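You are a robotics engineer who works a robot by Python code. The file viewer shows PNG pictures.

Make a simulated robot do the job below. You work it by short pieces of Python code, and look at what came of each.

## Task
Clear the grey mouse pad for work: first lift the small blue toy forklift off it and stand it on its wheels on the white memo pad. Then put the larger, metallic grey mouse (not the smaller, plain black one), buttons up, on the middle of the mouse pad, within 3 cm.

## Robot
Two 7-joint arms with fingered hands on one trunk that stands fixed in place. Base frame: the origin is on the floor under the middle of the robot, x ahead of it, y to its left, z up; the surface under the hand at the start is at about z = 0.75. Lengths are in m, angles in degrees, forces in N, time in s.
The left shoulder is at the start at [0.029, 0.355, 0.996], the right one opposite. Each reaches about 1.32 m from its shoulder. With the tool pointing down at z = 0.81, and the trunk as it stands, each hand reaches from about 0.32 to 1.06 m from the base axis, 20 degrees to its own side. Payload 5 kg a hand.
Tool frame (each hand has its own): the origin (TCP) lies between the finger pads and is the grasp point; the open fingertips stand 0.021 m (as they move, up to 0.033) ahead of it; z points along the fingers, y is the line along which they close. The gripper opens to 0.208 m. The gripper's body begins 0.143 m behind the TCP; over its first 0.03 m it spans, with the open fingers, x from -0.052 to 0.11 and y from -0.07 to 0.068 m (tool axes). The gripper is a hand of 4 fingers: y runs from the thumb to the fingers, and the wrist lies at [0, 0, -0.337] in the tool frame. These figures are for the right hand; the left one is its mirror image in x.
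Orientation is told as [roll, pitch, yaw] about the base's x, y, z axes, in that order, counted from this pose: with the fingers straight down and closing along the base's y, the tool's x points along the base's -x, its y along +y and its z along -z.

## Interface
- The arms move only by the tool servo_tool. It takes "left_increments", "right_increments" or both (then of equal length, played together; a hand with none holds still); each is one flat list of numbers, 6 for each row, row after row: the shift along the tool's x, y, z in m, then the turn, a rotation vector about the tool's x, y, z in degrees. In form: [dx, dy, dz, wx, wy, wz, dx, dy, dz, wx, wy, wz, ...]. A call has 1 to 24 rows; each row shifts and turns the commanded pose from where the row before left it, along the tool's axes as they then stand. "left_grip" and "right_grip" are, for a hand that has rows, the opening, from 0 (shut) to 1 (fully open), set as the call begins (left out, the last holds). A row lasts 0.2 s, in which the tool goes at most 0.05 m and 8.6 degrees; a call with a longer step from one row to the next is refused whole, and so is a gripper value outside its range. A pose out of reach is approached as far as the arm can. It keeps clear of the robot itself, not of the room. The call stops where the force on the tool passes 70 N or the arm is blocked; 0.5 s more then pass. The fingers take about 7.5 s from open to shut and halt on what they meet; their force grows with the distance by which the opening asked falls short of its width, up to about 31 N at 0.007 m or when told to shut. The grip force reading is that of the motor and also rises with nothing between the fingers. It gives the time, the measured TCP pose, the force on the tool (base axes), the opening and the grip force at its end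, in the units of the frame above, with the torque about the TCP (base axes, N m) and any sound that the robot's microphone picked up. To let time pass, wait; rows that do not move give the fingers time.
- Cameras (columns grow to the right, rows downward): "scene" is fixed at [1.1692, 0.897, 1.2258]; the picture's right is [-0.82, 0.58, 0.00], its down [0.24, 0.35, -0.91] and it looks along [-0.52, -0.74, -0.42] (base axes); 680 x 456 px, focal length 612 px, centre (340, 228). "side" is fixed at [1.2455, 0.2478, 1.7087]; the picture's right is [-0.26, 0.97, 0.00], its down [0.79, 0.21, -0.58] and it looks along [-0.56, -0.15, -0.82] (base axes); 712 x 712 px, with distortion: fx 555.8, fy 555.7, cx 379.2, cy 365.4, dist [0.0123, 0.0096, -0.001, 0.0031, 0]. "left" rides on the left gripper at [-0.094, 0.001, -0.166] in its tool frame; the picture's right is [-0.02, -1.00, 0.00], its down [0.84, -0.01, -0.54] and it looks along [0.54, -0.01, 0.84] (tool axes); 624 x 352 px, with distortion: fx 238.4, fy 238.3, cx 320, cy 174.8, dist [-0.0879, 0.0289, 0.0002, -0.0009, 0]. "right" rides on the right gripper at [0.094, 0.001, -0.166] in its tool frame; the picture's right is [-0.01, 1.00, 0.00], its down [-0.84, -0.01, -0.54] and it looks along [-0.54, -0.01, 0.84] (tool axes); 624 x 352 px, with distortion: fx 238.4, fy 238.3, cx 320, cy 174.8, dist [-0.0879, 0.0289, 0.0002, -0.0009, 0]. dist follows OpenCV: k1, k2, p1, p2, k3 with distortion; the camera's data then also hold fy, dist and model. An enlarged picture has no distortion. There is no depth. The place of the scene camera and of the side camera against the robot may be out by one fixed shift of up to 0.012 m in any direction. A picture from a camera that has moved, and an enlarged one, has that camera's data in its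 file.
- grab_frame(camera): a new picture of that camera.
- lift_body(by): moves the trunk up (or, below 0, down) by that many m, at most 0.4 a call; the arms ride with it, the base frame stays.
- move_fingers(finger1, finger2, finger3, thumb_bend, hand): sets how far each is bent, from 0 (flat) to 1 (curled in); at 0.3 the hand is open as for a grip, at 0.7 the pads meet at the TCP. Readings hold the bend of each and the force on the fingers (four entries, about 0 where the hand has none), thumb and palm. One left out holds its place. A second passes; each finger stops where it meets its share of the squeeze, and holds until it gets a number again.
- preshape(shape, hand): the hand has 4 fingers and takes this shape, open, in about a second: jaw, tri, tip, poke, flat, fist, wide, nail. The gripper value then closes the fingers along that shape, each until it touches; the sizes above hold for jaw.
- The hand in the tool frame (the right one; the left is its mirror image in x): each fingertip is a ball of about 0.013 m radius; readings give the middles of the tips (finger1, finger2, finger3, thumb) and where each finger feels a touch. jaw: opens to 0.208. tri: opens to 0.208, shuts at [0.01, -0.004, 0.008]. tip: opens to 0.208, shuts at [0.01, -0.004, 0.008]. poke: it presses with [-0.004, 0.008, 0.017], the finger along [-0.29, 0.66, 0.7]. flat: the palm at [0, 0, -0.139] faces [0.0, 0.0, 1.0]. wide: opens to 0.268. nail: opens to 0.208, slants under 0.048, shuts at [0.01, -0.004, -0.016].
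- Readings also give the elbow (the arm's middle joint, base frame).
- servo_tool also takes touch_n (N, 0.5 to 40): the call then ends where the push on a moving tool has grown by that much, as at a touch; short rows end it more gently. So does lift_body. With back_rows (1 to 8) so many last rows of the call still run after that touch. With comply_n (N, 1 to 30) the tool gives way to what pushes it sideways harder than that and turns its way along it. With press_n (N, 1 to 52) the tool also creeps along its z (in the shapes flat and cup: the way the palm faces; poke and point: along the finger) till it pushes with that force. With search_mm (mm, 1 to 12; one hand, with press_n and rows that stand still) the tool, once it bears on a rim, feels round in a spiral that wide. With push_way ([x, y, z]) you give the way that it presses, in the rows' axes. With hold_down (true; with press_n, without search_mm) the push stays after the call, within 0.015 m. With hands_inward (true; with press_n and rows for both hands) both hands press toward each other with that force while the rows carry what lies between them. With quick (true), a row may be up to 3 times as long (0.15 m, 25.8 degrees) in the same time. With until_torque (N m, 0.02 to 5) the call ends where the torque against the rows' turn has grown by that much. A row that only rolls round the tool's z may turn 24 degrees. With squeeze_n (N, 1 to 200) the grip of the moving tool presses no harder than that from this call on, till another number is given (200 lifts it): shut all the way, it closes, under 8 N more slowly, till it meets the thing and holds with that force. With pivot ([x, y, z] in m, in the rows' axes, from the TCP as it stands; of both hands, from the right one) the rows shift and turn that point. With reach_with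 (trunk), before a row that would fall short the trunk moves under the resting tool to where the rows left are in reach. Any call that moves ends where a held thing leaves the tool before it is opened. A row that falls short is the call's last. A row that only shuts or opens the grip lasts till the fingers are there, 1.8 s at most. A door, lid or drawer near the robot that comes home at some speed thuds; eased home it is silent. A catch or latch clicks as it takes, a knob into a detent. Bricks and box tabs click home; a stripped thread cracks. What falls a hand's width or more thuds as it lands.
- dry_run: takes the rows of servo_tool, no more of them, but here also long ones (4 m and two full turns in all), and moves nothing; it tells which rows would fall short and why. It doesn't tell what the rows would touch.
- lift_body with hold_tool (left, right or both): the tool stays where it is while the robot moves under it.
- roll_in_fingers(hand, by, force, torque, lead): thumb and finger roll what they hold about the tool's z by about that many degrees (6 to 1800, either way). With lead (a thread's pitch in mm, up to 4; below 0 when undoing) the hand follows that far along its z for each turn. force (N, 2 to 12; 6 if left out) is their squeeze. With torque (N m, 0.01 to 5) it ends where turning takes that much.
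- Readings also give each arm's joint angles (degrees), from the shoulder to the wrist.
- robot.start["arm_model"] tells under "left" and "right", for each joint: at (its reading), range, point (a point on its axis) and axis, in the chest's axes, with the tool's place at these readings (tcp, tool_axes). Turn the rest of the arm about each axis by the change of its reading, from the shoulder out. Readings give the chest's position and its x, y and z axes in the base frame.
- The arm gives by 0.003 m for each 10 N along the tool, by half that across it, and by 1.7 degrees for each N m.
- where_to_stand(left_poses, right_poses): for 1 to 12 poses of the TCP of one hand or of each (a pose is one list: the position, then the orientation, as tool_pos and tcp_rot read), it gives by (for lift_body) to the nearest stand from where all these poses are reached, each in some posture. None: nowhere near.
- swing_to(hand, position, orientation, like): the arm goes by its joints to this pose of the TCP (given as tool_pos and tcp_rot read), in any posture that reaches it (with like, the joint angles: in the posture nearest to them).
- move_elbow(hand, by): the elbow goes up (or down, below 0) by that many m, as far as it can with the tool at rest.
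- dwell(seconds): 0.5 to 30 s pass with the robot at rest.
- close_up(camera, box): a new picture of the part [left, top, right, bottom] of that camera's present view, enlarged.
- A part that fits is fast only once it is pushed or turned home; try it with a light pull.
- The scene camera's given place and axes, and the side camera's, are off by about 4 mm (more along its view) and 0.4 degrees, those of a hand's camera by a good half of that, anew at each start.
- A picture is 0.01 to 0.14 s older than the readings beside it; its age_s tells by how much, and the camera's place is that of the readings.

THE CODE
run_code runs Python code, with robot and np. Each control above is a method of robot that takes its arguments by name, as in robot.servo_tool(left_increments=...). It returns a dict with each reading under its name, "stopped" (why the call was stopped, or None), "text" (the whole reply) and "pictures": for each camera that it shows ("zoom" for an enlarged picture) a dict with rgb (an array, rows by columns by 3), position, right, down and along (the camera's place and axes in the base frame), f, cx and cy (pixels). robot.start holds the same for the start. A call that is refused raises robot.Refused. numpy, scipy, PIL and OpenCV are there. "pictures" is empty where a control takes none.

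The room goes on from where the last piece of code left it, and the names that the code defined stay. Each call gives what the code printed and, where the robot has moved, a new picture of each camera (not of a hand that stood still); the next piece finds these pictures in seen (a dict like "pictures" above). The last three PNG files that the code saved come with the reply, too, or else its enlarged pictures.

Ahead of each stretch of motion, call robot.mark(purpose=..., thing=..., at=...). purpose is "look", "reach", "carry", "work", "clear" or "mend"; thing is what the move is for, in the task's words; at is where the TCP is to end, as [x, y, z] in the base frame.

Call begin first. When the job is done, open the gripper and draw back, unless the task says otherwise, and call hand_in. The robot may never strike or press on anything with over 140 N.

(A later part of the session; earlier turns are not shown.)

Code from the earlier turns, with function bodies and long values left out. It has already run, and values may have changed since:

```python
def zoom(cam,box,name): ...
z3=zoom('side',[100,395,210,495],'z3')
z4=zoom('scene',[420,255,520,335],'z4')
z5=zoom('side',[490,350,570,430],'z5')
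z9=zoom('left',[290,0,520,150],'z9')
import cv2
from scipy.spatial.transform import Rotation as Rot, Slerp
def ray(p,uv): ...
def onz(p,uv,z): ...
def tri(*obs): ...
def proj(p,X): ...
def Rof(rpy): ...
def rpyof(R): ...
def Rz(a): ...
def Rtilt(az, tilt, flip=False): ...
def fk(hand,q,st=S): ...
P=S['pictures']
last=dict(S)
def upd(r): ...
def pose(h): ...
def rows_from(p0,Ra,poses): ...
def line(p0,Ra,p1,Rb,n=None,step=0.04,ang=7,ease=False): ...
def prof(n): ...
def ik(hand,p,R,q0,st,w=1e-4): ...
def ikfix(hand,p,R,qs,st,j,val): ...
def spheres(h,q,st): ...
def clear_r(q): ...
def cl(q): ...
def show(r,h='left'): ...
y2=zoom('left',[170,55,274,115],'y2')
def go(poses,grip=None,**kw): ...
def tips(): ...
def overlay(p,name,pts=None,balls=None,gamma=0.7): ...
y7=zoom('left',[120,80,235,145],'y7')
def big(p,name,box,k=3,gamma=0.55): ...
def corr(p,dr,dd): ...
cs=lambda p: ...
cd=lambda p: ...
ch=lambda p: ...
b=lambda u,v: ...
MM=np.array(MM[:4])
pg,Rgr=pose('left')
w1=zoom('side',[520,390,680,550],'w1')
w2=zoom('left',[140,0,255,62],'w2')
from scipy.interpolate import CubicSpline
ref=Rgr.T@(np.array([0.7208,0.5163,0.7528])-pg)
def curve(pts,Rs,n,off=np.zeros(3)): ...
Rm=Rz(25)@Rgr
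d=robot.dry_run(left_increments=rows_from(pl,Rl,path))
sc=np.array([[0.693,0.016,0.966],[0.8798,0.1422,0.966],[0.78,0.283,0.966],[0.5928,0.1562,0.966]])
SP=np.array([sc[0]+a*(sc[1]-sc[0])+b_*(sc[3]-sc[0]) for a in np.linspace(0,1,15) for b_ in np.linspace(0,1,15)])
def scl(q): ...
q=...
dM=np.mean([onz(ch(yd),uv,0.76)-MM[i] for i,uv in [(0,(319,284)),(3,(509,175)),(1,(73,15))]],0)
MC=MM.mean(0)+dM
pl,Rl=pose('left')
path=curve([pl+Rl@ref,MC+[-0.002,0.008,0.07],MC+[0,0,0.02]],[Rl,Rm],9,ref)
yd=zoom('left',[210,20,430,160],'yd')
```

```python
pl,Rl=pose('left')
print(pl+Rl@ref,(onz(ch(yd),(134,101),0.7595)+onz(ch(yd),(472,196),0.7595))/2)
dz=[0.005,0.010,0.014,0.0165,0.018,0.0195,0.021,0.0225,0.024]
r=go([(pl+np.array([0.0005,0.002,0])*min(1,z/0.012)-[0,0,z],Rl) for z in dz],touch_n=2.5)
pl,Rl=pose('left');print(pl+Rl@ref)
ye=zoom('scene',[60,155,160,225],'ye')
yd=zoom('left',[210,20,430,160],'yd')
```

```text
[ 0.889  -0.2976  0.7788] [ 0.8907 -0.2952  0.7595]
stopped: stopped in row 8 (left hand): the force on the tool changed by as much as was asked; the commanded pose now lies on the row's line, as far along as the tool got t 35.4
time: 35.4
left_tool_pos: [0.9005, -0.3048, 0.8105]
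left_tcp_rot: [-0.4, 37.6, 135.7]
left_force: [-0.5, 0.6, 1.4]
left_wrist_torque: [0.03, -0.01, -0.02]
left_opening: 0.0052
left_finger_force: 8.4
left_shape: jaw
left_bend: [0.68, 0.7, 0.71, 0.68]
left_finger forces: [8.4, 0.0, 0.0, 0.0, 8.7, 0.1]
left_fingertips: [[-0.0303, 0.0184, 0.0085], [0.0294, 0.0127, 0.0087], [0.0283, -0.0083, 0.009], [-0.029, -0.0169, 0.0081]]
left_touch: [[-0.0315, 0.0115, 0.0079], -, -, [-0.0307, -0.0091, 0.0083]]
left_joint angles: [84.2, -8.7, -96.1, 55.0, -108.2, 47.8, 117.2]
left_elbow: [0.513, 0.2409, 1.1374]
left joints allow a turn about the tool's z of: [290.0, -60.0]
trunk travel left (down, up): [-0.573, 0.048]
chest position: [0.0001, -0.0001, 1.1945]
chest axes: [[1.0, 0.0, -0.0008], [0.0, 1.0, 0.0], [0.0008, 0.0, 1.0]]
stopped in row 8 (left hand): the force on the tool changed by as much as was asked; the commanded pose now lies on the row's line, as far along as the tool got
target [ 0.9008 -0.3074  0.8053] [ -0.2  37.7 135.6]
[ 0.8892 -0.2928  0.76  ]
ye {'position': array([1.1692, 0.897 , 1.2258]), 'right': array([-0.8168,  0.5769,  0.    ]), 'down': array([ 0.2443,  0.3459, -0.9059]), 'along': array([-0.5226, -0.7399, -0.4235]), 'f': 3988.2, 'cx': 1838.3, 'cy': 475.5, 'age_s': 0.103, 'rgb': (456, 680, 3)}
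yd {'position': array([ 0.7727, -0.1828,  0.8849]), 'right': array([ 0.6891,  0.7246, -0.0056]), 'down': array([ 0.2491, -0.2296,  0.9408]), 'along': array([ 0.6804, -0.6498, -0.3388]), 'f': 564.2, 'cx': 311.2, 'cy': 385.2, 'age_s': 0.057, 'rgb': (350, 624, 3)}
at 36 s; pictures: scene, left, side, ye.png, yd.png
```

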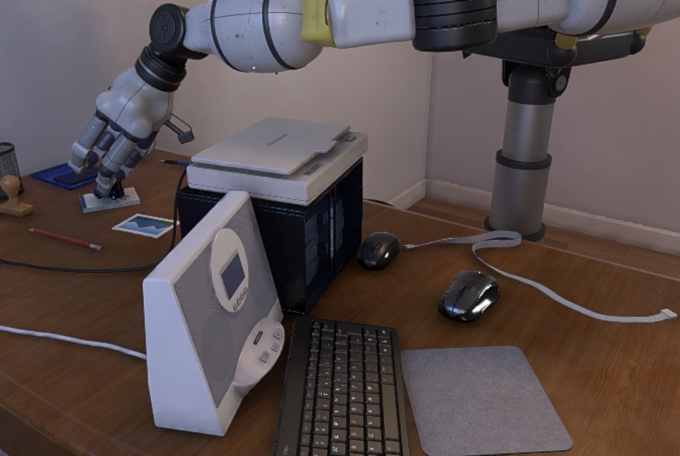

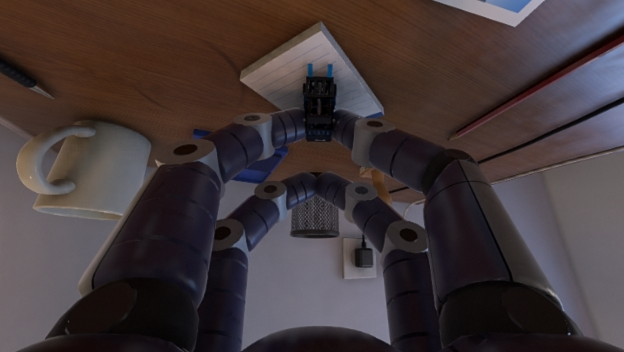

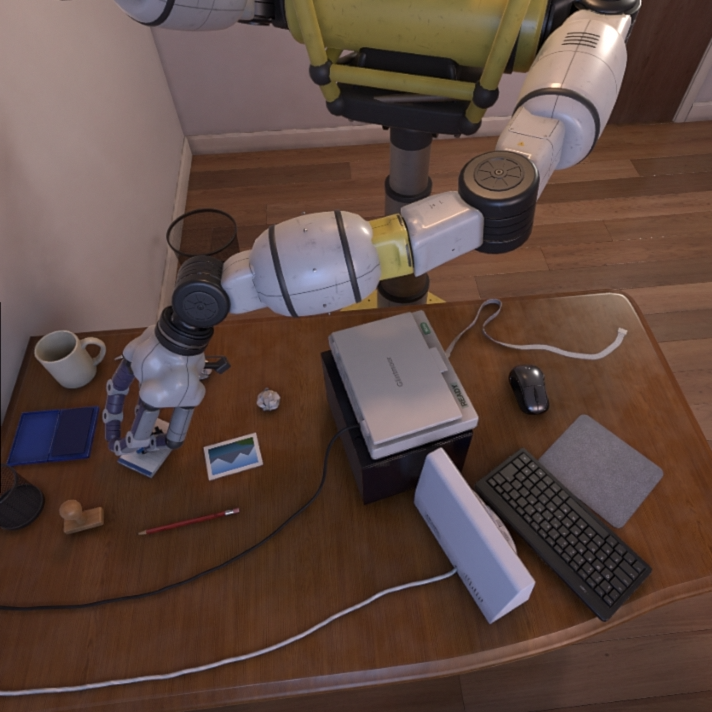

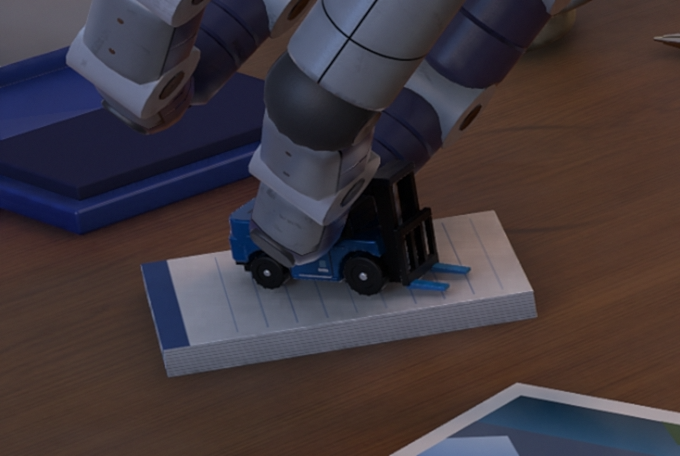

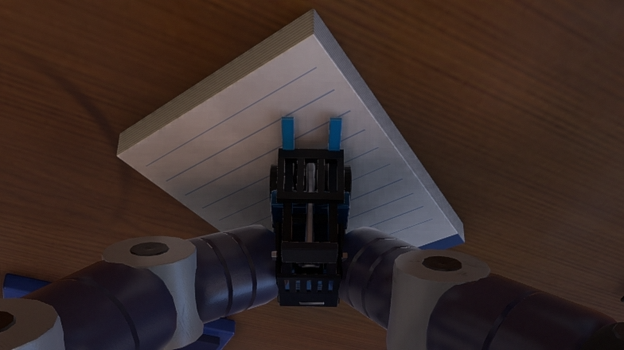

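```python
pl,Rl=pose('left')
robot.mark(purpose='clear',thing='small blue toy forklift',at=[float(x) for x in pl])
r=go([(pl,Rl)],grip=0.24)
print(tips())
h=lambda u,v:(u/2,v/2)
feat={'logo':[(cs(z4),(396,98)),(cd(z5),(335,158)),(ch(z9),(289,308)),(ch(y2),(205,239)),(ch(w2),(167,193)),(ch(y7),h(333,540))],
'split':[(cs(z4),(326,162)),(cd(z5),(391,316)),(ch(z9),(302,258)),(ch(y2),(342,247)),(ch(w2),(331,203)),(ch(y7),h(703,567))],
'seamL':[(cs(z4),(404,201)),(cd(z5),(477,317)),(ch(y2),(319,194)),(ch(w2),(293,118)),(ch(y7),h(608,441))],
'seamR':[(cs(z4),(247,152)),(cd(z5),(296,335)),(ch(z9),(326,258))],
'slot end':[(cs(z4),(239,322)),(cd(z5),(426,549)),(ch(y2),(496,198)),(ch(w2),(515,150))]}
FX={}
for k,v in feat.items():
    FX[k],e=tri(*v);print(k,FX[k],e)
d=FX['slot end']-FX['logo'];print(np.degrees(np.arctan2(d[1],d[0])))
# pad edges
zz=0.7528
E=[[(300,113),(622,348)],[(630,392),(462,603)],[(270,116),(90,307)],[(420,606),(262,484)]]
EL=[[onz(cd(w1),uv,zz)[:2] for uv in e] for e in E]
for a,b_ in EL: print(a,b_,np.degrees(np.arctan2(*(b_-a)[::-1])))
def inter(l1,l2):
    t=np.linalg.solve(np.c_[l1[1]-l1[0],l2[0]-l2[1]],l2[0]-l1[0]);return l1[0]+t[0]*(l1[1]-l1[0])
PC4=np.array([inter(EL[0],EL[1]),inter(EL[0],EL[2]),inter(EL[3],EL[2]),inter(EL[3],EL[1])]);PC=PC4.mean(0);print(PC4,PC)
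```

```text
stopped: None t 37.0
time: 37.0
left_tool_pos: [0.9, -0.3051, 0.8099]
left_tcp_rot: [-0.4, 37.6, 135.7]
left_force: [0.8, 0.3, -0.5]
left_mean force: [0.19, 0.1, 0.91]
left_wrist_torque: [-0.02, 0.02, 0.03]
left_opening: 0.0505
left_finger_force: 0.0
left_shape: jaw
left_bend: [0.6, 0.6, 0.6, 0.6]
left_finger forces: [0.1, 0.0, 0.1, 0.1, 0.1, 0.0]
left_fingertips: [[-0.0284, 0.0379, 0.0082], [0.0292, 0.0374, 0.0078], [0.0294, -0.0381, 0.0093], [-0.0282, -0.0385, 0.0082]]
left_joint angles: [84.2, -8.9, -96.2, 54.7, -108.3, 47.7, 117.2]
left_elbow: [0.5138, 0.238, 1.1402]
left joints allow a turn about the tool's z of: [290.0, -60.0]
trunk travel left (down, up): [-0.573, 0.048]
chest position: [0.0002, -0.0001, 1.1945]
chest axes: [[1.0, 0.0, -0.0009], [0.0, 1.0, 0.0], [0.0009, 0.0, 1.0]]
target [ 0.9005 -0.3048  0.8105] [ -0.4  37.6 135.7]
[[ 0.8612 -0.3201  0.7859]
 [ 0.894  -0.3514  0.8213]
 [ 0.9473 -0.2979  0.8207]
 [ 0.9144 -0.2653  0.7864]]
logo [0.5495 0.3725 0.7872] [0.9, 0.5, 2.2, 0.3, 1.7, 1.7]
split [0.5912 0.3882 0.79  ] [0.5, 0.3, 1.9, 0.5, 1.6, 1.4]
seamL [0.5843 0.4075 0.7862] [1.0, 0.7, 0.5, 1.4, 1.2]
seamR [0.5971 0.3685 0.7855] [0.3, 1.0, 1.0]
slot end [0.6355 0.4049 0.7696] [0.9, 0.1, 0.3, 1.1]
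20.697760391356255
[0.6086 0.5011] [0.6897 0.6362] 59.03310702697492
[0.7093 0.6389] [0.8183 0.5729] -31.197476371755393
[0.6136 0.4883] [0.7273 0.42  ] -30.971007242022313
[0.8237 0.557 ] [0.7885 0.4944] -119.376086801919
[[0.6961 0.6469]
 [0.6043 0.4939]
 [0.7417 0.4114]
 [0.829  0.5664]] [0.7178 0.5296]
at 37 s; pictures: scene, left, side
```

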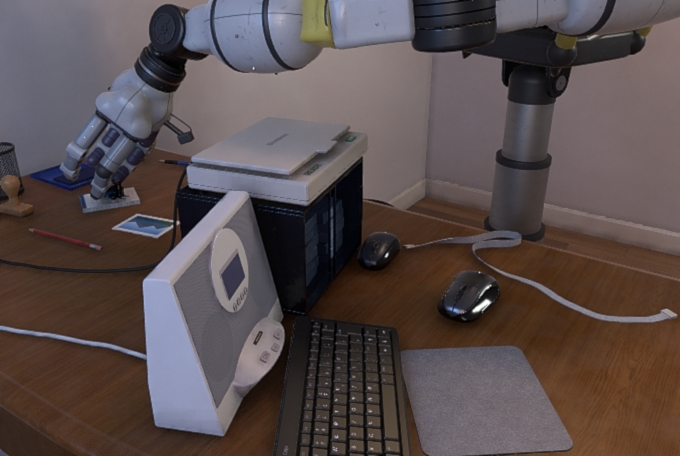

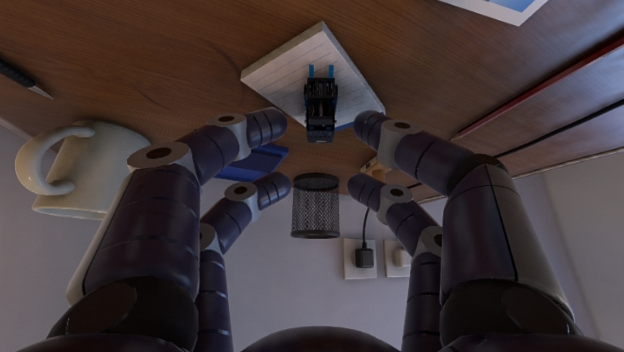

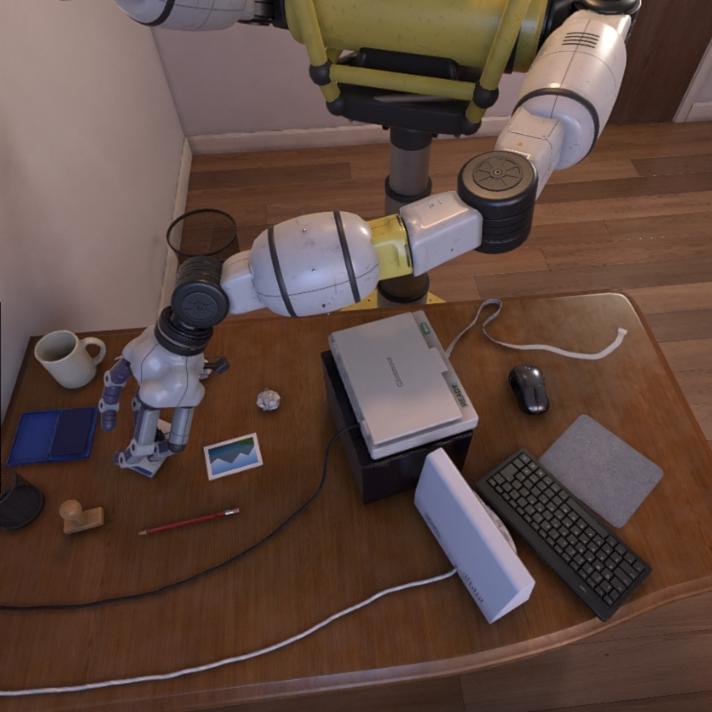

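```python
sil=[(cd(z5),[(330,127),(380,132),(420,147),(450,175),(474,205),(486,250),(490,315),(503,385),(520,445),(528,490),(520,525),(495,553),(455,570),(400,579),(350,577),(310,565),(275,535),(250,490),(225,425),(200,360),(175,305),(164,260),(167,220),(185,182),(215,150),(265,132)],(391,316)),
(cs(z4),[(330,87),(390,93),(440,113),(480,135),(500,158),(512,190),(512,230),(498,260),(460,295),(425,325),(395,355),(360,380),(320,387),(270,381),(220,366),(180,343),(158,315),(152,290),(162,265),(185,240),(205,200),(240,150),(262,112),(295,93)],(326,162)),
(ch(z9),[(303,191),(325,195),(333,208),(333,230),(327,260),(325,290),(315,310),(295,320),(270,321),(252,311),(244,293),(247,268),(255,245),(260,218),(270,200),(285,192)],(302,258)),
(ch(y2),[(205,83),(280,88),(400,98),(450,110),(485,140),(502,175),(505,205),(497,235),(470,255),(420,269),(365,277),(310,283),(260,279),(220,262),(185,235),(155,200),(135,160),(133,130),(145,103),(170,88)],(342,247))]
RMo=Rz(20.7);O=np.r_[FX['split'][:2],0.75]
xs=np.arange(-70,61,2);ys=np.arange(-40,41,1);zs=np.arange(0,44,2)
Gd=np.stack(np.meshgrid(xs,ys,zs,indexing='ij'),-1).reshape(-1,3)/1000@RMo.T+O
ok=np.ones(len(Gd),bool)
for p,poly,sp in sil:
    m=np.zeros(p['rgb'].shape[:2],np.uint8);cv2.fillPoly(m,[np.array(poly)],1)
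    uv=(proj(p,Gd)+np.array(sp)-proj(p,FX['split'])[0]).round().astype(int)
    ok&=m[np.clip(uv[:,1],0,m.shape[0]-1),np.clip(uv[:,0],0,m.shape[1]-1)]>0
V=ok.reshape(len(xs),len(ys),len(zs));V&=V[:,::-1]
print('    ',' '.join('%3d'%x for x in xs[::2]))
for k in range(len(zs))[::-1]: print('%3d:'%zs[k],' '.join('%3d'%(V[i,:,k].sum()) for i in range(0,len(xs),2)))
print('black mouse',onz(P['scene'],(379,250),0.765),'box',onz(P['scene'],(305,315),0.75),onz(P['scene'],(361,246),0.75),'cable',onz(P['side'],(525,347),0.75),onz(P['side'],(492,338),0.75))
```

```text
-70 -66 -62 -58 -54 -50 -46 -42 -38 -34 -30 -26 -22 -18 -14 -10  -6  -2   2   6  10  14  18  22  26  30  34  38  42  46  50  54  58
 42:   0   0   0   0   0   0   0   0   3  21  31  31  33  33  33  31  29  29  25  25  23  21  19  17  13   9   7   3   0   0   0   0   0
 40:   0   0   0   0   0   0   0   0  21  33  37  37  37  39  37  37  33  33  31  29  27  25  23  21  19  15  11   9   3   0   0   0   0
 38:   0   0   0   0   0   0   0  21  35  41  41  43  43  45  41  41  39  39  35  35  33  31  29  27  23  19  17  13   7   0   0   0   0
 36:   0   0   0   0   0   0  21  37  43  47  49  49  49  49  47  47  45  43  41  39  37  35  33  31  27  23  21  17   9   3   0   0   0
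 34:   0   0   0   0   0  19  37  45  49  51  53  55  53  53  51  49  49  47  45  45  41  41  39  35  31  29  25  21  15   7   0   0   0
 32:   0   0   0   0  11  35  45  53  53  55  57  57  57  55  53  51  51  49  49  47  47  45  43  39  37  33  31  25  17   9   0   0   0
 30:   0   0   0   0  29  45  51  55  55  59  61  59  57  57  55  53  53  51  49  49  49  49  47  45  41  37  35  29  21  13   0   0   0
 28:   0   0   0  15  41  49  53  57  59  61  63  61  59  57  55  55  53  53  53  51  51  49  49  47  45  41  39  31  25  17   0   0   0
 26:   0   0   0  33  45  53  57  59  61  63  63  61  61  59  57  57  55  55  53  53  51  51  51  49  47  45  43  35  29  21   0   0   0
 24:   0   0   0  37  49  55  59  61  63  65  65  63  63  61  59  59  57  55  55  55  53  53  51  49  49  47  45  39  31  21   0   0   0
 22:   0   0  19  41  53  59  61  63  65  67  67  65  65  63  61  59  57  57  57  55  55  55  53  51  49  49  47  41  35  23   0   0   0
 20:   0   0  27  43  55  61  63  65  67  69  67  67  65  63  61  61  59  59  57  57  57  55  55  53  53  51  49  43  35  23   0   0   0
 18:   0   0  29  45  57  61  65  67  69  71  69  69  67  65  63  63  61  61  59  59  57  57  55  55  55  53  51  45  37  17   0   0   0
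 16:   0   9  33  47  55  61  65  69  71  73  71  71  69  67  65  63  63  61  61  59  59  59  57  57  55  53  51  47  37  17   0   0   0
 14:   0   9  33  49  55  61  65  69  73  71  73  71  69  67  65  65  65  63  61  61  61  59  59  59  57  55  53  47  39  11   0   0   0
 12:   0  21  35  49  55  61  65  71  71  71  73  71  71  69  67  67  65  65  63  63  63  63  63  61  59  57  55  47  41  13   0   0   0
 10:   0  21  39  47  55  59  65  69  71  71  69  71  71  71  69  67  67  65  65  65  63  63  63  63  61  59  55  47  41   3   0   0   0
  8:   0  23  37  47  55  59  63  67  69  69  69  69  69  69  67  67  67  65  63  63  63  63  61  61  59  57  55  49  39   5   0   0   0
  6:   9  25  37  45  53  57  61  63  65  65  65  65  63  63  63  63  61  61  61  59  59  59  57  57  55  51  49  45  31   0   0   0   0
  4:  11  27  35  45  49  53  57  59  61  61  61  61  59  59  59  57  57  57  55  55  53  53  53  51  49  47  45  37  25   0   0   0   0
  2:  15  25  35  41  47  51  53  55  57  57  57  57  55  55  55  53  53  53  51  51  49  49  49  47  45  43  39  31  17   0   0   0   0
  0:  15  25  33  39  45  49  51  51  53  53  51  51  51  49  51  49  49  47  47  47  45  45  45  43  39  37  35  21   0   0   0   0   0
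black mouse [0.5975 0.1991 0.765 ] box [0.7891 0.2734 0.75  ] [0.5948 0.1466 0.75  ] cable [0.4617 0.3663 0.75  ] [0.4551 0.2942 0.75  ]
at 37 s; pictures: none, as the robot has not moved
```

```python
MO=O+RMo@np.array([-0.006,0,0]);gm=MO+[0,0,0.024];print(gm)
pl,Rl=pose('left')
hp=np.array([[sx*0.045,sy*y,z] for sx in(-1,1) for sy in(-1,1) for y,z in[(0.076,0.021),(0.1,-0.02),(0.125,-0.06),(0.08,-0.15)]]+[[-0.11,0,-0.143]])
e1=(sc[1]-sc[0]);l1=np.linalg.norm(e1);e1/=l1;e2=np.cross([0,0,1],e1)
def boxd(X):
    a=(X-sc[0])@e1;b_=(X-sc[0])@e2
    return np.linalg.norm(np.stack([np.maximum(0,np.maximum(-0.03-a,a-l1-0.03)),np.maximum(0,np.maximum(-0.02-b_,b_-0.19)),np.maximum(0,X[:,2]-0.966)],1),axis=1).min()
def curve2(pts,Ra,Rb,n,t0=0.06):
    ps=curve(pts,[Ra,Ra],n);sl=Slerp([0,1],Rot.from_matrix([Ra,Rb]))
    return [(p,sl(np.clip((t-t0)/(1-t0),0,1)).as_matrix()) for (p,_),t in zip(ps,prof(n))]
for yaw in [200.7,20.7]:
    Rmo=Rof([0,0,yaw])
    path=curve2([pl,pl+[-0.003,0.008,0.07],[0.835,-0.14,1.035],[0.72,0.1,1.07],[0.625,0.31,1.03],[0.592,0.378,0.965]],Rl,Rmo,24)
    extra=[(gm,Rmo),(np.r_[PC,0.78],Rz(-26)@Rmo)]
    print(yaw,robot.dry_run(left_increments=rows_from(pl,Rl,path[1::2]+extra))['text'])
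    print(np.array([boxd(hp@R.T+p) for p,R in path+extra]))
    rr=np.array(rows_from(pl,Rl,path)).reshape(-1,6);print(np.linalg.norm(rr[:,:3],axis=1).max(),np.linalg.norm(rr[:,3:],axis=1).max())
    q=np.array(last['left_joint angles'])
    for i,(p,R) in enumerate(path+extra):
        q,e=ik('left',p,R,q,last)
        if i%6==5 or i>23: print(q.round(),round(e,4),fk('left',q,last)[2][3],scl(q))
print(np.array([p for p,R in path[:5]]))
```

```text
[0.5856 0.3861 0.774 ]
200.7 every row is in reach
left fingertips at the last pose, as now bent (base frame): [[0.687, 0.495, 0.772], [0.745, 0.489, 0.772], [0.752, 0.565, 0.771], [0.695, 0.57, 0.772]]
[0.1912 0.1889 0.1826 0.1695 0.1566 0.1481 0.1387 0.1179 0.0961 0.0704 0.0545 0.0587 0.0621 0.0643 0.0659 0.0672 0.0773 0.0749 0.0668 0.0561 0.0426 0.0518
 0.0573 0.0618 0.0448 0.0969]
0.04378228458615839 3.5750211908322913
[  97.   -1.  -91.   68. -101.   65.  131.] 0.0 [0.5256 0.3109 1.2547] 0.20547003847694498
[105.  19. -88.  91. -91.  82. 151.] 0.0 [0.4979 0.486  1.3201] 0.3048960773741678
[107.  41. -88. 108. -81.  92. 164.] 0.0 [0.4122 0.6592 1.317 ] 0.3433864780754179
[103.  57. -93. 116. -80.  94. 170.] 0.0 [0.3213 0.7624 1.2621] 0.29334638261802337
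[  90.   58. -101.  118.  -95.   81.  171.] 0.0 [0.3205 0.7685 1.1894] 0.1528078317317751
[ 90.  58. -99.  94. -90.  81. 120.] 0.0 [0.3184 0.77   1.1906] 0.20630690776705382
20.7 every row is in reach
left fingertips at the last pose, as now bent (base frame): [[0.752, 0.565, 0.772], [0.695, 0.571, 0.772], [0.687, 0.495, 0.771], [0.745, 0.489, 0.772]]
[0.1912 0.1889 0.1786 0.1609 0.1446 0.1348 0.1341 0.1282 0.0971 0.0716 0.0494 0.0523 0.0558 0.0583 0.0603 0.0622 0.0719 0.0806 0.0716 0.0572 0.0448 0.0555
 0.058  0.0618 0.0448 0.0969]
0.043782284586158404 5.7534254680600725
[ 94.   2. -88.  67. -93.  62.  90.] 0.0 [0.5291 0.3353 1.2354] 0.19238524687716926
[ 99.  22. -82.  85. -80.  80.  55.] 0.0 [0.4989 0.5145 1.2754] 0.2881729290951861
[100.  42. -80. 102. -74.  95.  20.] 0.0 [0.4175 0.6672 1.2712] 0.3409529489525124
[ 96.  57. -84. 116. -82.  98.  -9.] 0.0 [0.3277 0.7618 1.2285] 0.2933227698755855
[ 83.  59. -92. 118. -97.  85. -10.] 0.0 [0.3156 0.7704 1.1566] 0.15276829059020494
[ 84.  59. -91.  94. -93.  85. -60.] 0.0 [0.3152 0.7712 1.1636] 0.2062583796119785
[[ 0.8997 -0.3044  0.8238]
 [ 0.8989 -0.3023  0.8513]
 [ 0.8958 -0.2939  0.8906]
 [ 0.8895 -0.2766  0.9264]
 [ 0.8803 -0.2519  0.9585]]
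at 37 s; pictures: scene, side
```

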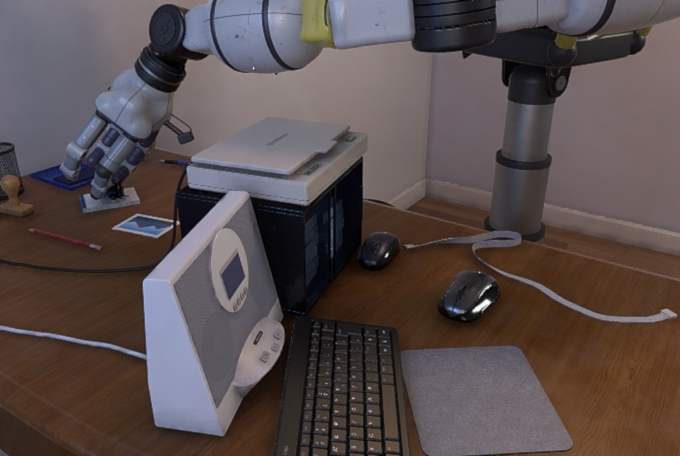

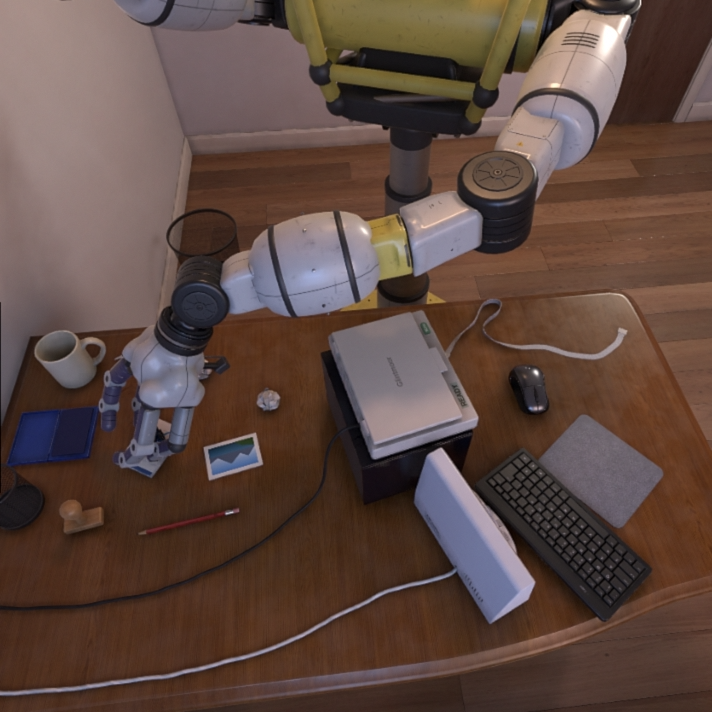

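```python
Rmo=Rof([0,0,20.7])
path=curve2([pl,pl+[-0.003,0.008,0.07],[0.835,-0.14,1.045],[0.72,0.1,1.08],[0.622,0.315,1.035],[0.591,0.380,0.96]],Rl,Rmo,24)
robot.mark(purpose='reach',thing='larger, metallic grey mouse',at=[float(x) for x in gm])
r=go(path,grip=0.455)
if r['stopped'] is None:
    pl,Rl=pose('left')
    r=go(line(pl,Rl,gm+[0,0,0.05],Rmo,n=7,ease=True))
    m1=zoom('left',[220,40,420,210],'m1');overlay(ch(m1),'m1',np.array(list(FX.values())),tips())
    m2=zoom('side',[100,395,210,495],'m2')
    m3=zoom('scene',[390,200,550,340],'m3');overlay(cs(m3),'m3',np.array(list(FX.values())),tips())
```

```text
stopped: None t 42.2
time: 42.2
left_tool_pos: [0.5942, 0.38, 0.9614]
left_tcp_rot: [-0.2, 0.1, 20.5]
left_force: [-0.1, 0.4, -0.2]
left_wrist_torque: [0.05, 0.0, -0.02]
left_opening: 0.0941
left_finger_force: 0.2
left_shape: jaw
left_bend: [0.52, 0.52, 0.52, 0.52]
left_finger forces: [0.1, 0.0, 0.0, 0.1, 0.0, 0.1]
left_fingertips: [[-0.0293, 0.06, 0.0083], [0.0292, 0.0592, 0.0084], [0.0286, -0.0601, 0.0086], [-0.0286, -0.0601, 0.0079]]
left_joint angles: [95.3, 57.1, -83.6, 115.9, -82.6, 98.3, -10.0]
left_elbow: [0.3271, 0.7631, 1.2225]
left joints allow a turn about the tool's z of: [160.0, -180.0]
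trunk travel left (down, up): [-0.573, 0.048]
chest position: [0.0004, 0.001, 1.1926]
chest axes: [[1.0, 0.0, -0.001], [0.0, 1.0, -0.0001], [0.001, 0.0001, 1.0]]
target [0.591 0.38  0.96 ] [ 0.   0.  20.7]
stopped: None t 44.0
time: 44.0
left_tool_pos: [0.5837, 0.3864, 0.8235]
left_tcp_rot: [0.2, 0.4, 20.6]
left_force: [-0.9, -1.0, 1.2]
left_wrist_torque: [-0.03, -0.03, 0.0]
left_opening: 0.0941
left_finger_force: 0.1
left_shape: jaw
left_bend: [0.52, 0.52, 0.52, 0.52]
left_finger forces: [0.1, 0.0, 0.0, 0.0, 0.0, 0.1]
left_fingertips: [[-0.0293, 0.06, 0.0083], [0.0292, 0.0592, 0.0084], [0.0286, -0.0601, 0.0086], [-0.0286, -0.0601, 0.0079]]
left_joint angles: [85.5, 58.7, -88.7, 118.2, -93.0, 89.1, -10.0]
left_elbow: [0.3175, 0.7725, 1.171]
left joints allow a turn about the tool's z of: [160.0, -180.0]
trunk travel left (down, up): [-0.573, 0.048]
chest position: [-0.0, 0.0008, 1.1942]
chest axes: [[1.0, 0.0, -0.0008], [0.0, 1.0, 0.0], [0.0008, 0.0, 1.0]]
target [0.5856 0.3861 0.824 ] [ 0.   0.  20.7]
m1 {'position': array([0.6732, 0.42  , 0.9892]), 'right': array([ 0.3636, -0.9315, -0.0047]), 'down': array([-0.7812, -0.3077,  0.5431]), 'along': array([-0.5074, -0.1939, -0.8396]), 'f': 473.6, 'cx': 311.5, 'cy': 278.9, 'age_s': 0.056, 'rgb': (350, 624, 3)}
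m2 {'position': array([1.2455, 0.2478, 1.7087]), 'right': array([-0.255 ,  0.9669,  0.    ]), 'down': array([ 0.789 ,  0.2081, -0.578 ]), 'along': array([-0.5589, -0.1474, -0.816 ]), 'f': 3595.6, 'cx': 1808.3, 'cy': -159.7, 'age_s': 0.066, 'rgb': (712, 712, 3)}
m3 {'position': array([1.1692, 0.897 , 1.2258]), 'right': array([-0.8168,  0.5769,  0.    ]), 'down': array([ 0.2443,  0.3459, -0.9059]), 'along': array([-0.5226, -0.7399, -0.4235]), 'f': 1994.1, 'cx': -83.4, 'cy': 91.2, 'age_s': 0.099, 'rgb': (456, 680, 3)}
at 44 s; pictures: scene, left, side, m1.png, m2.png, m3.png
```

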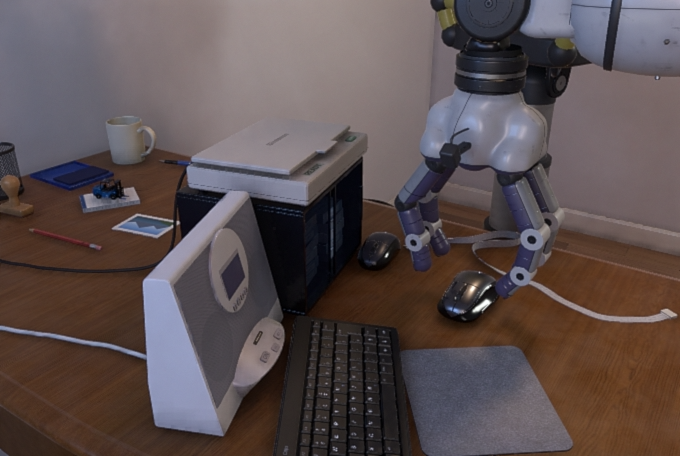

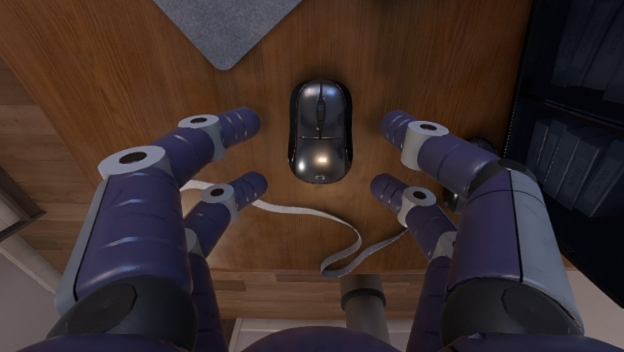

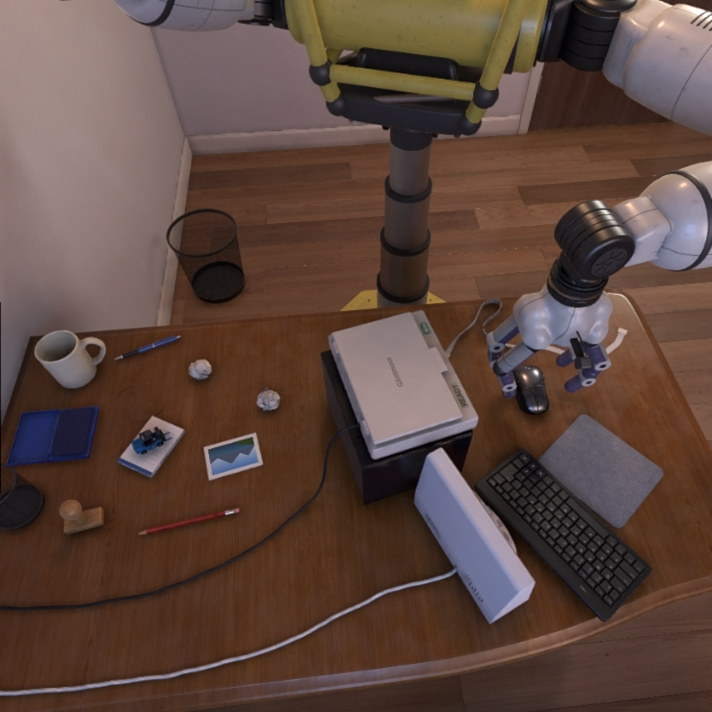

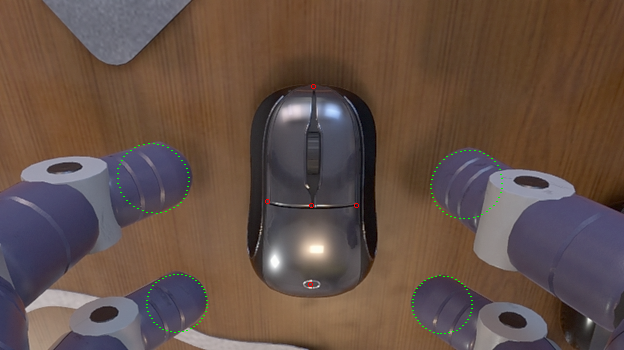

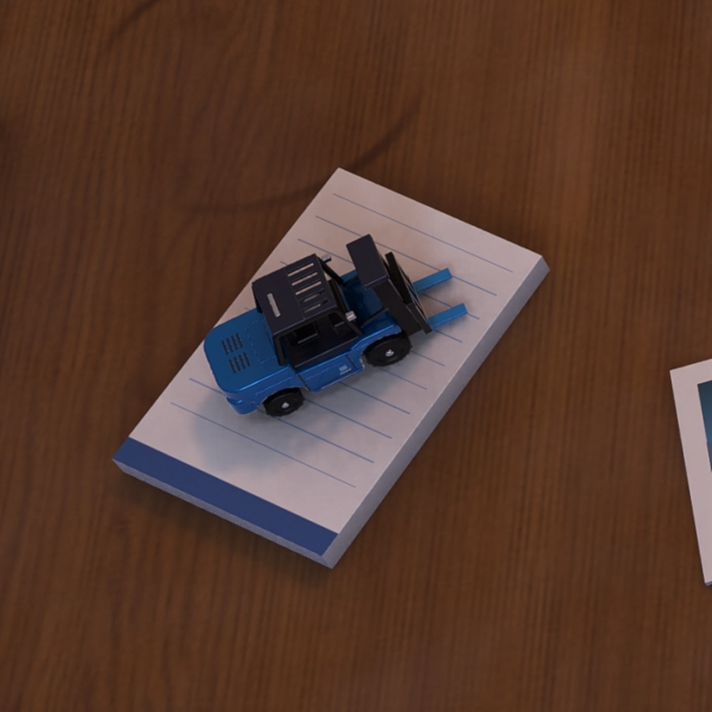

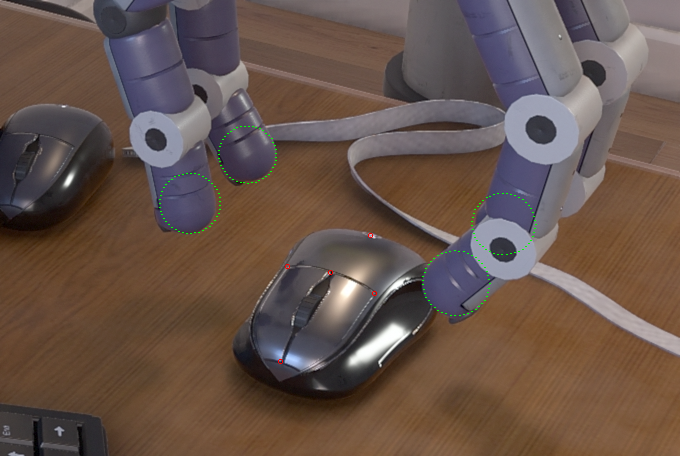

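```python
pl,Rl=pose('left')
gm[2]=0.775
r=go(line(pl,Rl,gm,Rmo,n=10,ease=True),grip=0.41,touch_n=4)
pl,Rl=pose('left')
if r['stopped'] is None and np.linalg.norm(pl-gm)<0.005:
    r=go([(pl,Rl)]*11,grip=0.0,squeeze_n=16)
m1=zoom('left',[220,40,420,210],'m1');overlay(ch(m1),'m1',np.array(list(FX.values())),tips())
m3=zoom('scene',[400,235,540,340],'m3');overlay(cs(m3),'m3',np.array(list(FX.values())),tips())
```

```text
stopped: None t 46.6
time: 46.6
left_tool_pos: [0.587, 0.3878, 0.7742]
left_tcp_rot: [0.2, -0.3, 20.6]
left_force: [-0.5, 0.6, 0.8]
left_wrist_torque: [0.04, 0.01, 0.0]
left_opening: 0.0844
left_finger_force: 0.0
left_shape: jaw
left_bend: [0.54, 0.54, 0.54, 0.54]
left_finger forces: [0.1, 0.0, 0.0, 0.0, 0.1, 0.0]
left_fingertips: [[-0.0291, 0.0555, 0.0079], [0.0288, 0.0549, 0.0085], [0.0297, -0.0546, 0.0079], [-0.0289, -0.0546, 0.0079]]
left_joint angles: [82.8, 58.6, -91.2, 117.6, -97.1, 85.3, -10.1]
left_elbow: [0.3149, 0.7704, 1.155]
left joints allow a turn about the tool's z of: [160.0, -180.0]
trunk travel left (down, up): [-0.573, 0.048]
chest position: [-0.0009, 0.0001, 1.194]
chest axes: [[1.0, 0.0, -0.0009], [0.0, 1.0, 0.0], [0.0009, 0.0, 1.0]]
target [0.5856 0.3861 0.775 ] [ 0.   0.  20.7]
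stopped: None t 50.1
time: 50.1
left_tool_pos: [0.5869, 0.3886, 0.7754]
left_tcp_rot: [0.1, -0.6, 20.5]
left_force: [1.2, 0.2, 0.2]
left_mean force: [0.28, -0.18, 0.86]
left_wrist_torque: [0.08, -0.09, -0.04]
left_opening: 0.0562
left_finger_force: 4.4
left_shape: jaw
left_bend: [0.61, 0.57, 0.58, 0.6]
left_finger forces: [2.9, 4.2, 4.2, 0.0, 3.4, 0.1]
left_fingertips: [[-0.0293, 0.0371, 0.0074], [0.0297, 0.0451, 0.008], [0.0284, -0.045, 0.0081], [-0.0299, -0.0377, 0.0081]]
left_touch: [[-0.0284, 0.0303, 0.0155], [0.0313, 0.0357, 0.0091], [0.029, -0.0342, 0.0098], [-0.0266, -0.0306, 0.0165]]
left_joint angles: [82.9, 58.6, -91.2, 117.7, -97.2, 85.3, -10.0]
left_elbow: [0.3149, 0.7704, 1.155]
left joints allow a turn about the tool's z of: [160.0, -180.0]
trunk travel left (down, up): [-0.573, 0.048]
chest position: [-0.0009, 0.0001, 1.194]
chest axes: [[1.0, 0.0, -0.0009], [0.0, 1.0, 0.0], [0.0009, 0.0, 1.0]]
target [0.587  0.3878 0.7742] [ 0.2 -0.3 20.6]
m1 {'position': array([0.6733, 0.4209, 0.9433]), 'right': array([ 0.3634, -0.9316, -0.0025]), 'down': array([-0.7884, -0.309 ,  0.5319]), 'along': array([-0.4963, -0.1913, -0.8468]), 'f': 473.6, 'cx': 311.5, 'cy': 278.9, 'age_s': 0.039, 'rgb': (350, 624, 3)}
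m3 {'position': array([1.1692, 0.897 , 1.2258]), 'right': array([-0.8168,  0.5769,  0.    ]), 'down': array([ 0.2443,  0.3459, -0.9059]), 'along': array([-0.5226, -0.7399, -0.4235]), 'f': 2658.8, 'cx': -224.6, 'cy': -30.4, 'age_s': 0.081, 'rgb': (456, 680, 3)}
at 50 s; pictures: scene, left, side, m1.png, m3.png
```

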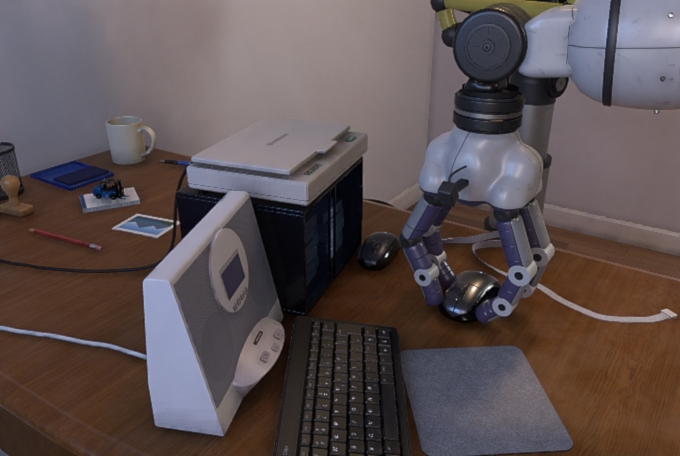

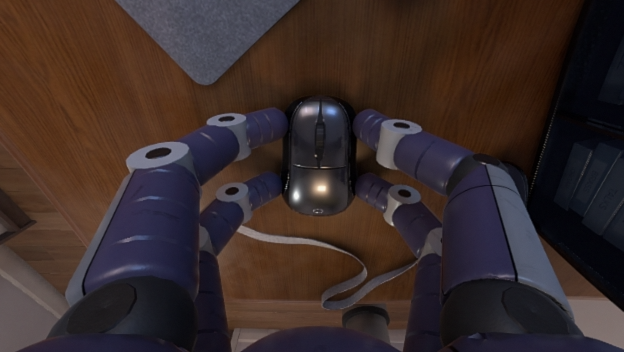

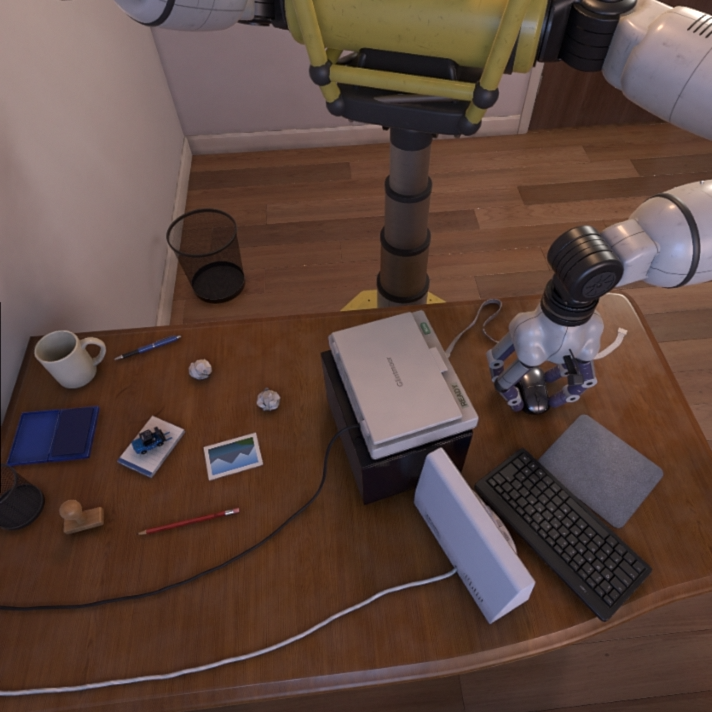

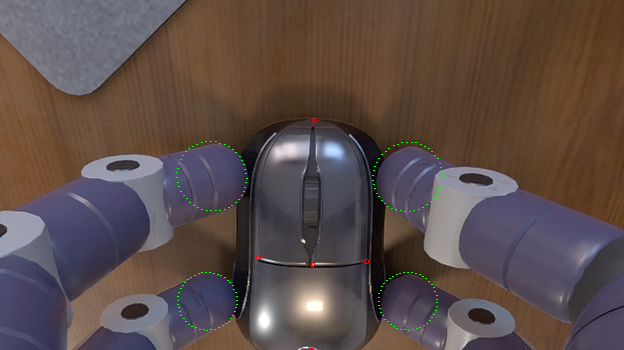

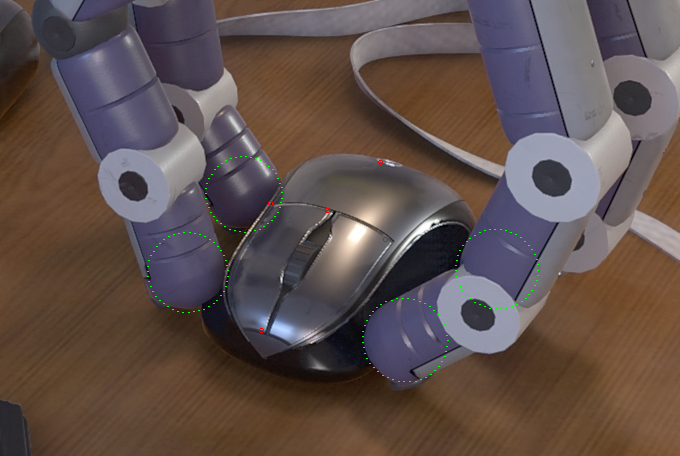

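```python
pgm,Rgm=pose('left')
refm=Rgm.T@(MO-pgm);print(refm)
Rp=Rz(-25)@Rgm; pp=np.r_[PC,0.7528]-Rp@refm
robot.mark(purpose='carry',thing='larger, metallic grey mouse',at=[float(x) for x in pp])
n0=zoom('left',[240,80,400,225],'n0')
r=go([(pgm+[0,0,z],Rgm) for z in [0.003,0.008,0.014,0.02]])
n1=zoom('left',[240,80,400,225],'n1')
m3=zoom('scene',[400,235,540,340],'m3')
```

```text
[ 0.0024 -0.0019  0.0254]
n0 {'position': array([0.6733, 0.4209, 0.9433]), 'right': array([ 0.3634, -0.9316, -0.0025]), 'down': array([-0.7884, -0.309 ,  0.5319]), 'along': array([-0.4963, -0.1913, -0.8468]), 'f': 563.9, 'cx': 311.6, 'cy': 229.7, 'age_s': 0.039, 'rgb': (350, 624, 3)}
stopped: None t 51.4
time: 51.4
left_tool_pos: [0.5865, 0.388, 0.7945]
left_tcp_rot: [0.1, -0.3, 20.6]
left_force: [-0.4, 0.7, -0.1]
left_wrist_torque: [0.02, -0.03, 0.0]
left_opening: 0.0535
left_finger_force: 12.6
left_shape: jaw
left_bend: [0.63, 0.58, 0.58, 0.61]
left_finger forces: [4.4, 8.2, 8.3, 0.0, 4.3, 0.0]
left_fingertips: [[-0.0291, 0.0326, 0.0076], [0.0297, 0.0451, 0.008], [0.0284, -0.045, 0.0081], [-0.0287, -0.0329, 0.0072]]
left_touch: [[-0.0263, 0.0265, 0.014], [0.0305, 0.0354, 0.0106], [0.0306, -0.0343, 0.0099], [-0.0277, -0.0238, 0.0081]]
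left_joint angles: [83.9, 58.9, -90.2, 118.0, -95.7, 86.7, -10.1]
left_elbow: [0.3146, 0.7715, 1.1637]
left joints allow a turn about the tool's z of: [160.0, -180.0]
trunk travel left (down, up): [-0.573, 0.048]
chest position: [-0.0008, 0.0002, 1.194]
chest axes: [[1.0, 0.0, -0.001], [0.0, 1.0, -0.0001], [0.001, 0.0001, 1.0]]
target [0.5869 0.3886 0.7954] [ 0.1 -0.6 20.5]
n1 {'position': array([0.6738, 0.4229, 0.9621]), 'right': array([ 0.3641, -0.9314, -0.002 ]), 'down': array([-0.7876, -0.3091,  0.533 ]), 'along': array([-0.4969, -0.1925, -0.8461]), 'f': 563.9, 'cx': 311.6, 'cy': 229.7, 'age_s': 0.047, 'rgb': (350, 624, 3)}
m3 {'position': array([1.1692, 0.897 , 1.2258]), 'right': array([-0.8168,  0.5769,  0.    ]), 'down': array([ 0.2443,  0.3459, -0.9059]), 'along': array([-0.5226, -0.7399, -0.4235]), 'f': 2658.8, 'cx': -224.6, 'cy': -30.4, 'age_s': 0.09, 'rgb': (456, 680, 3)}
at 51 s; pictures: scene, left, side, n0.png, n1.png, m3.png
```

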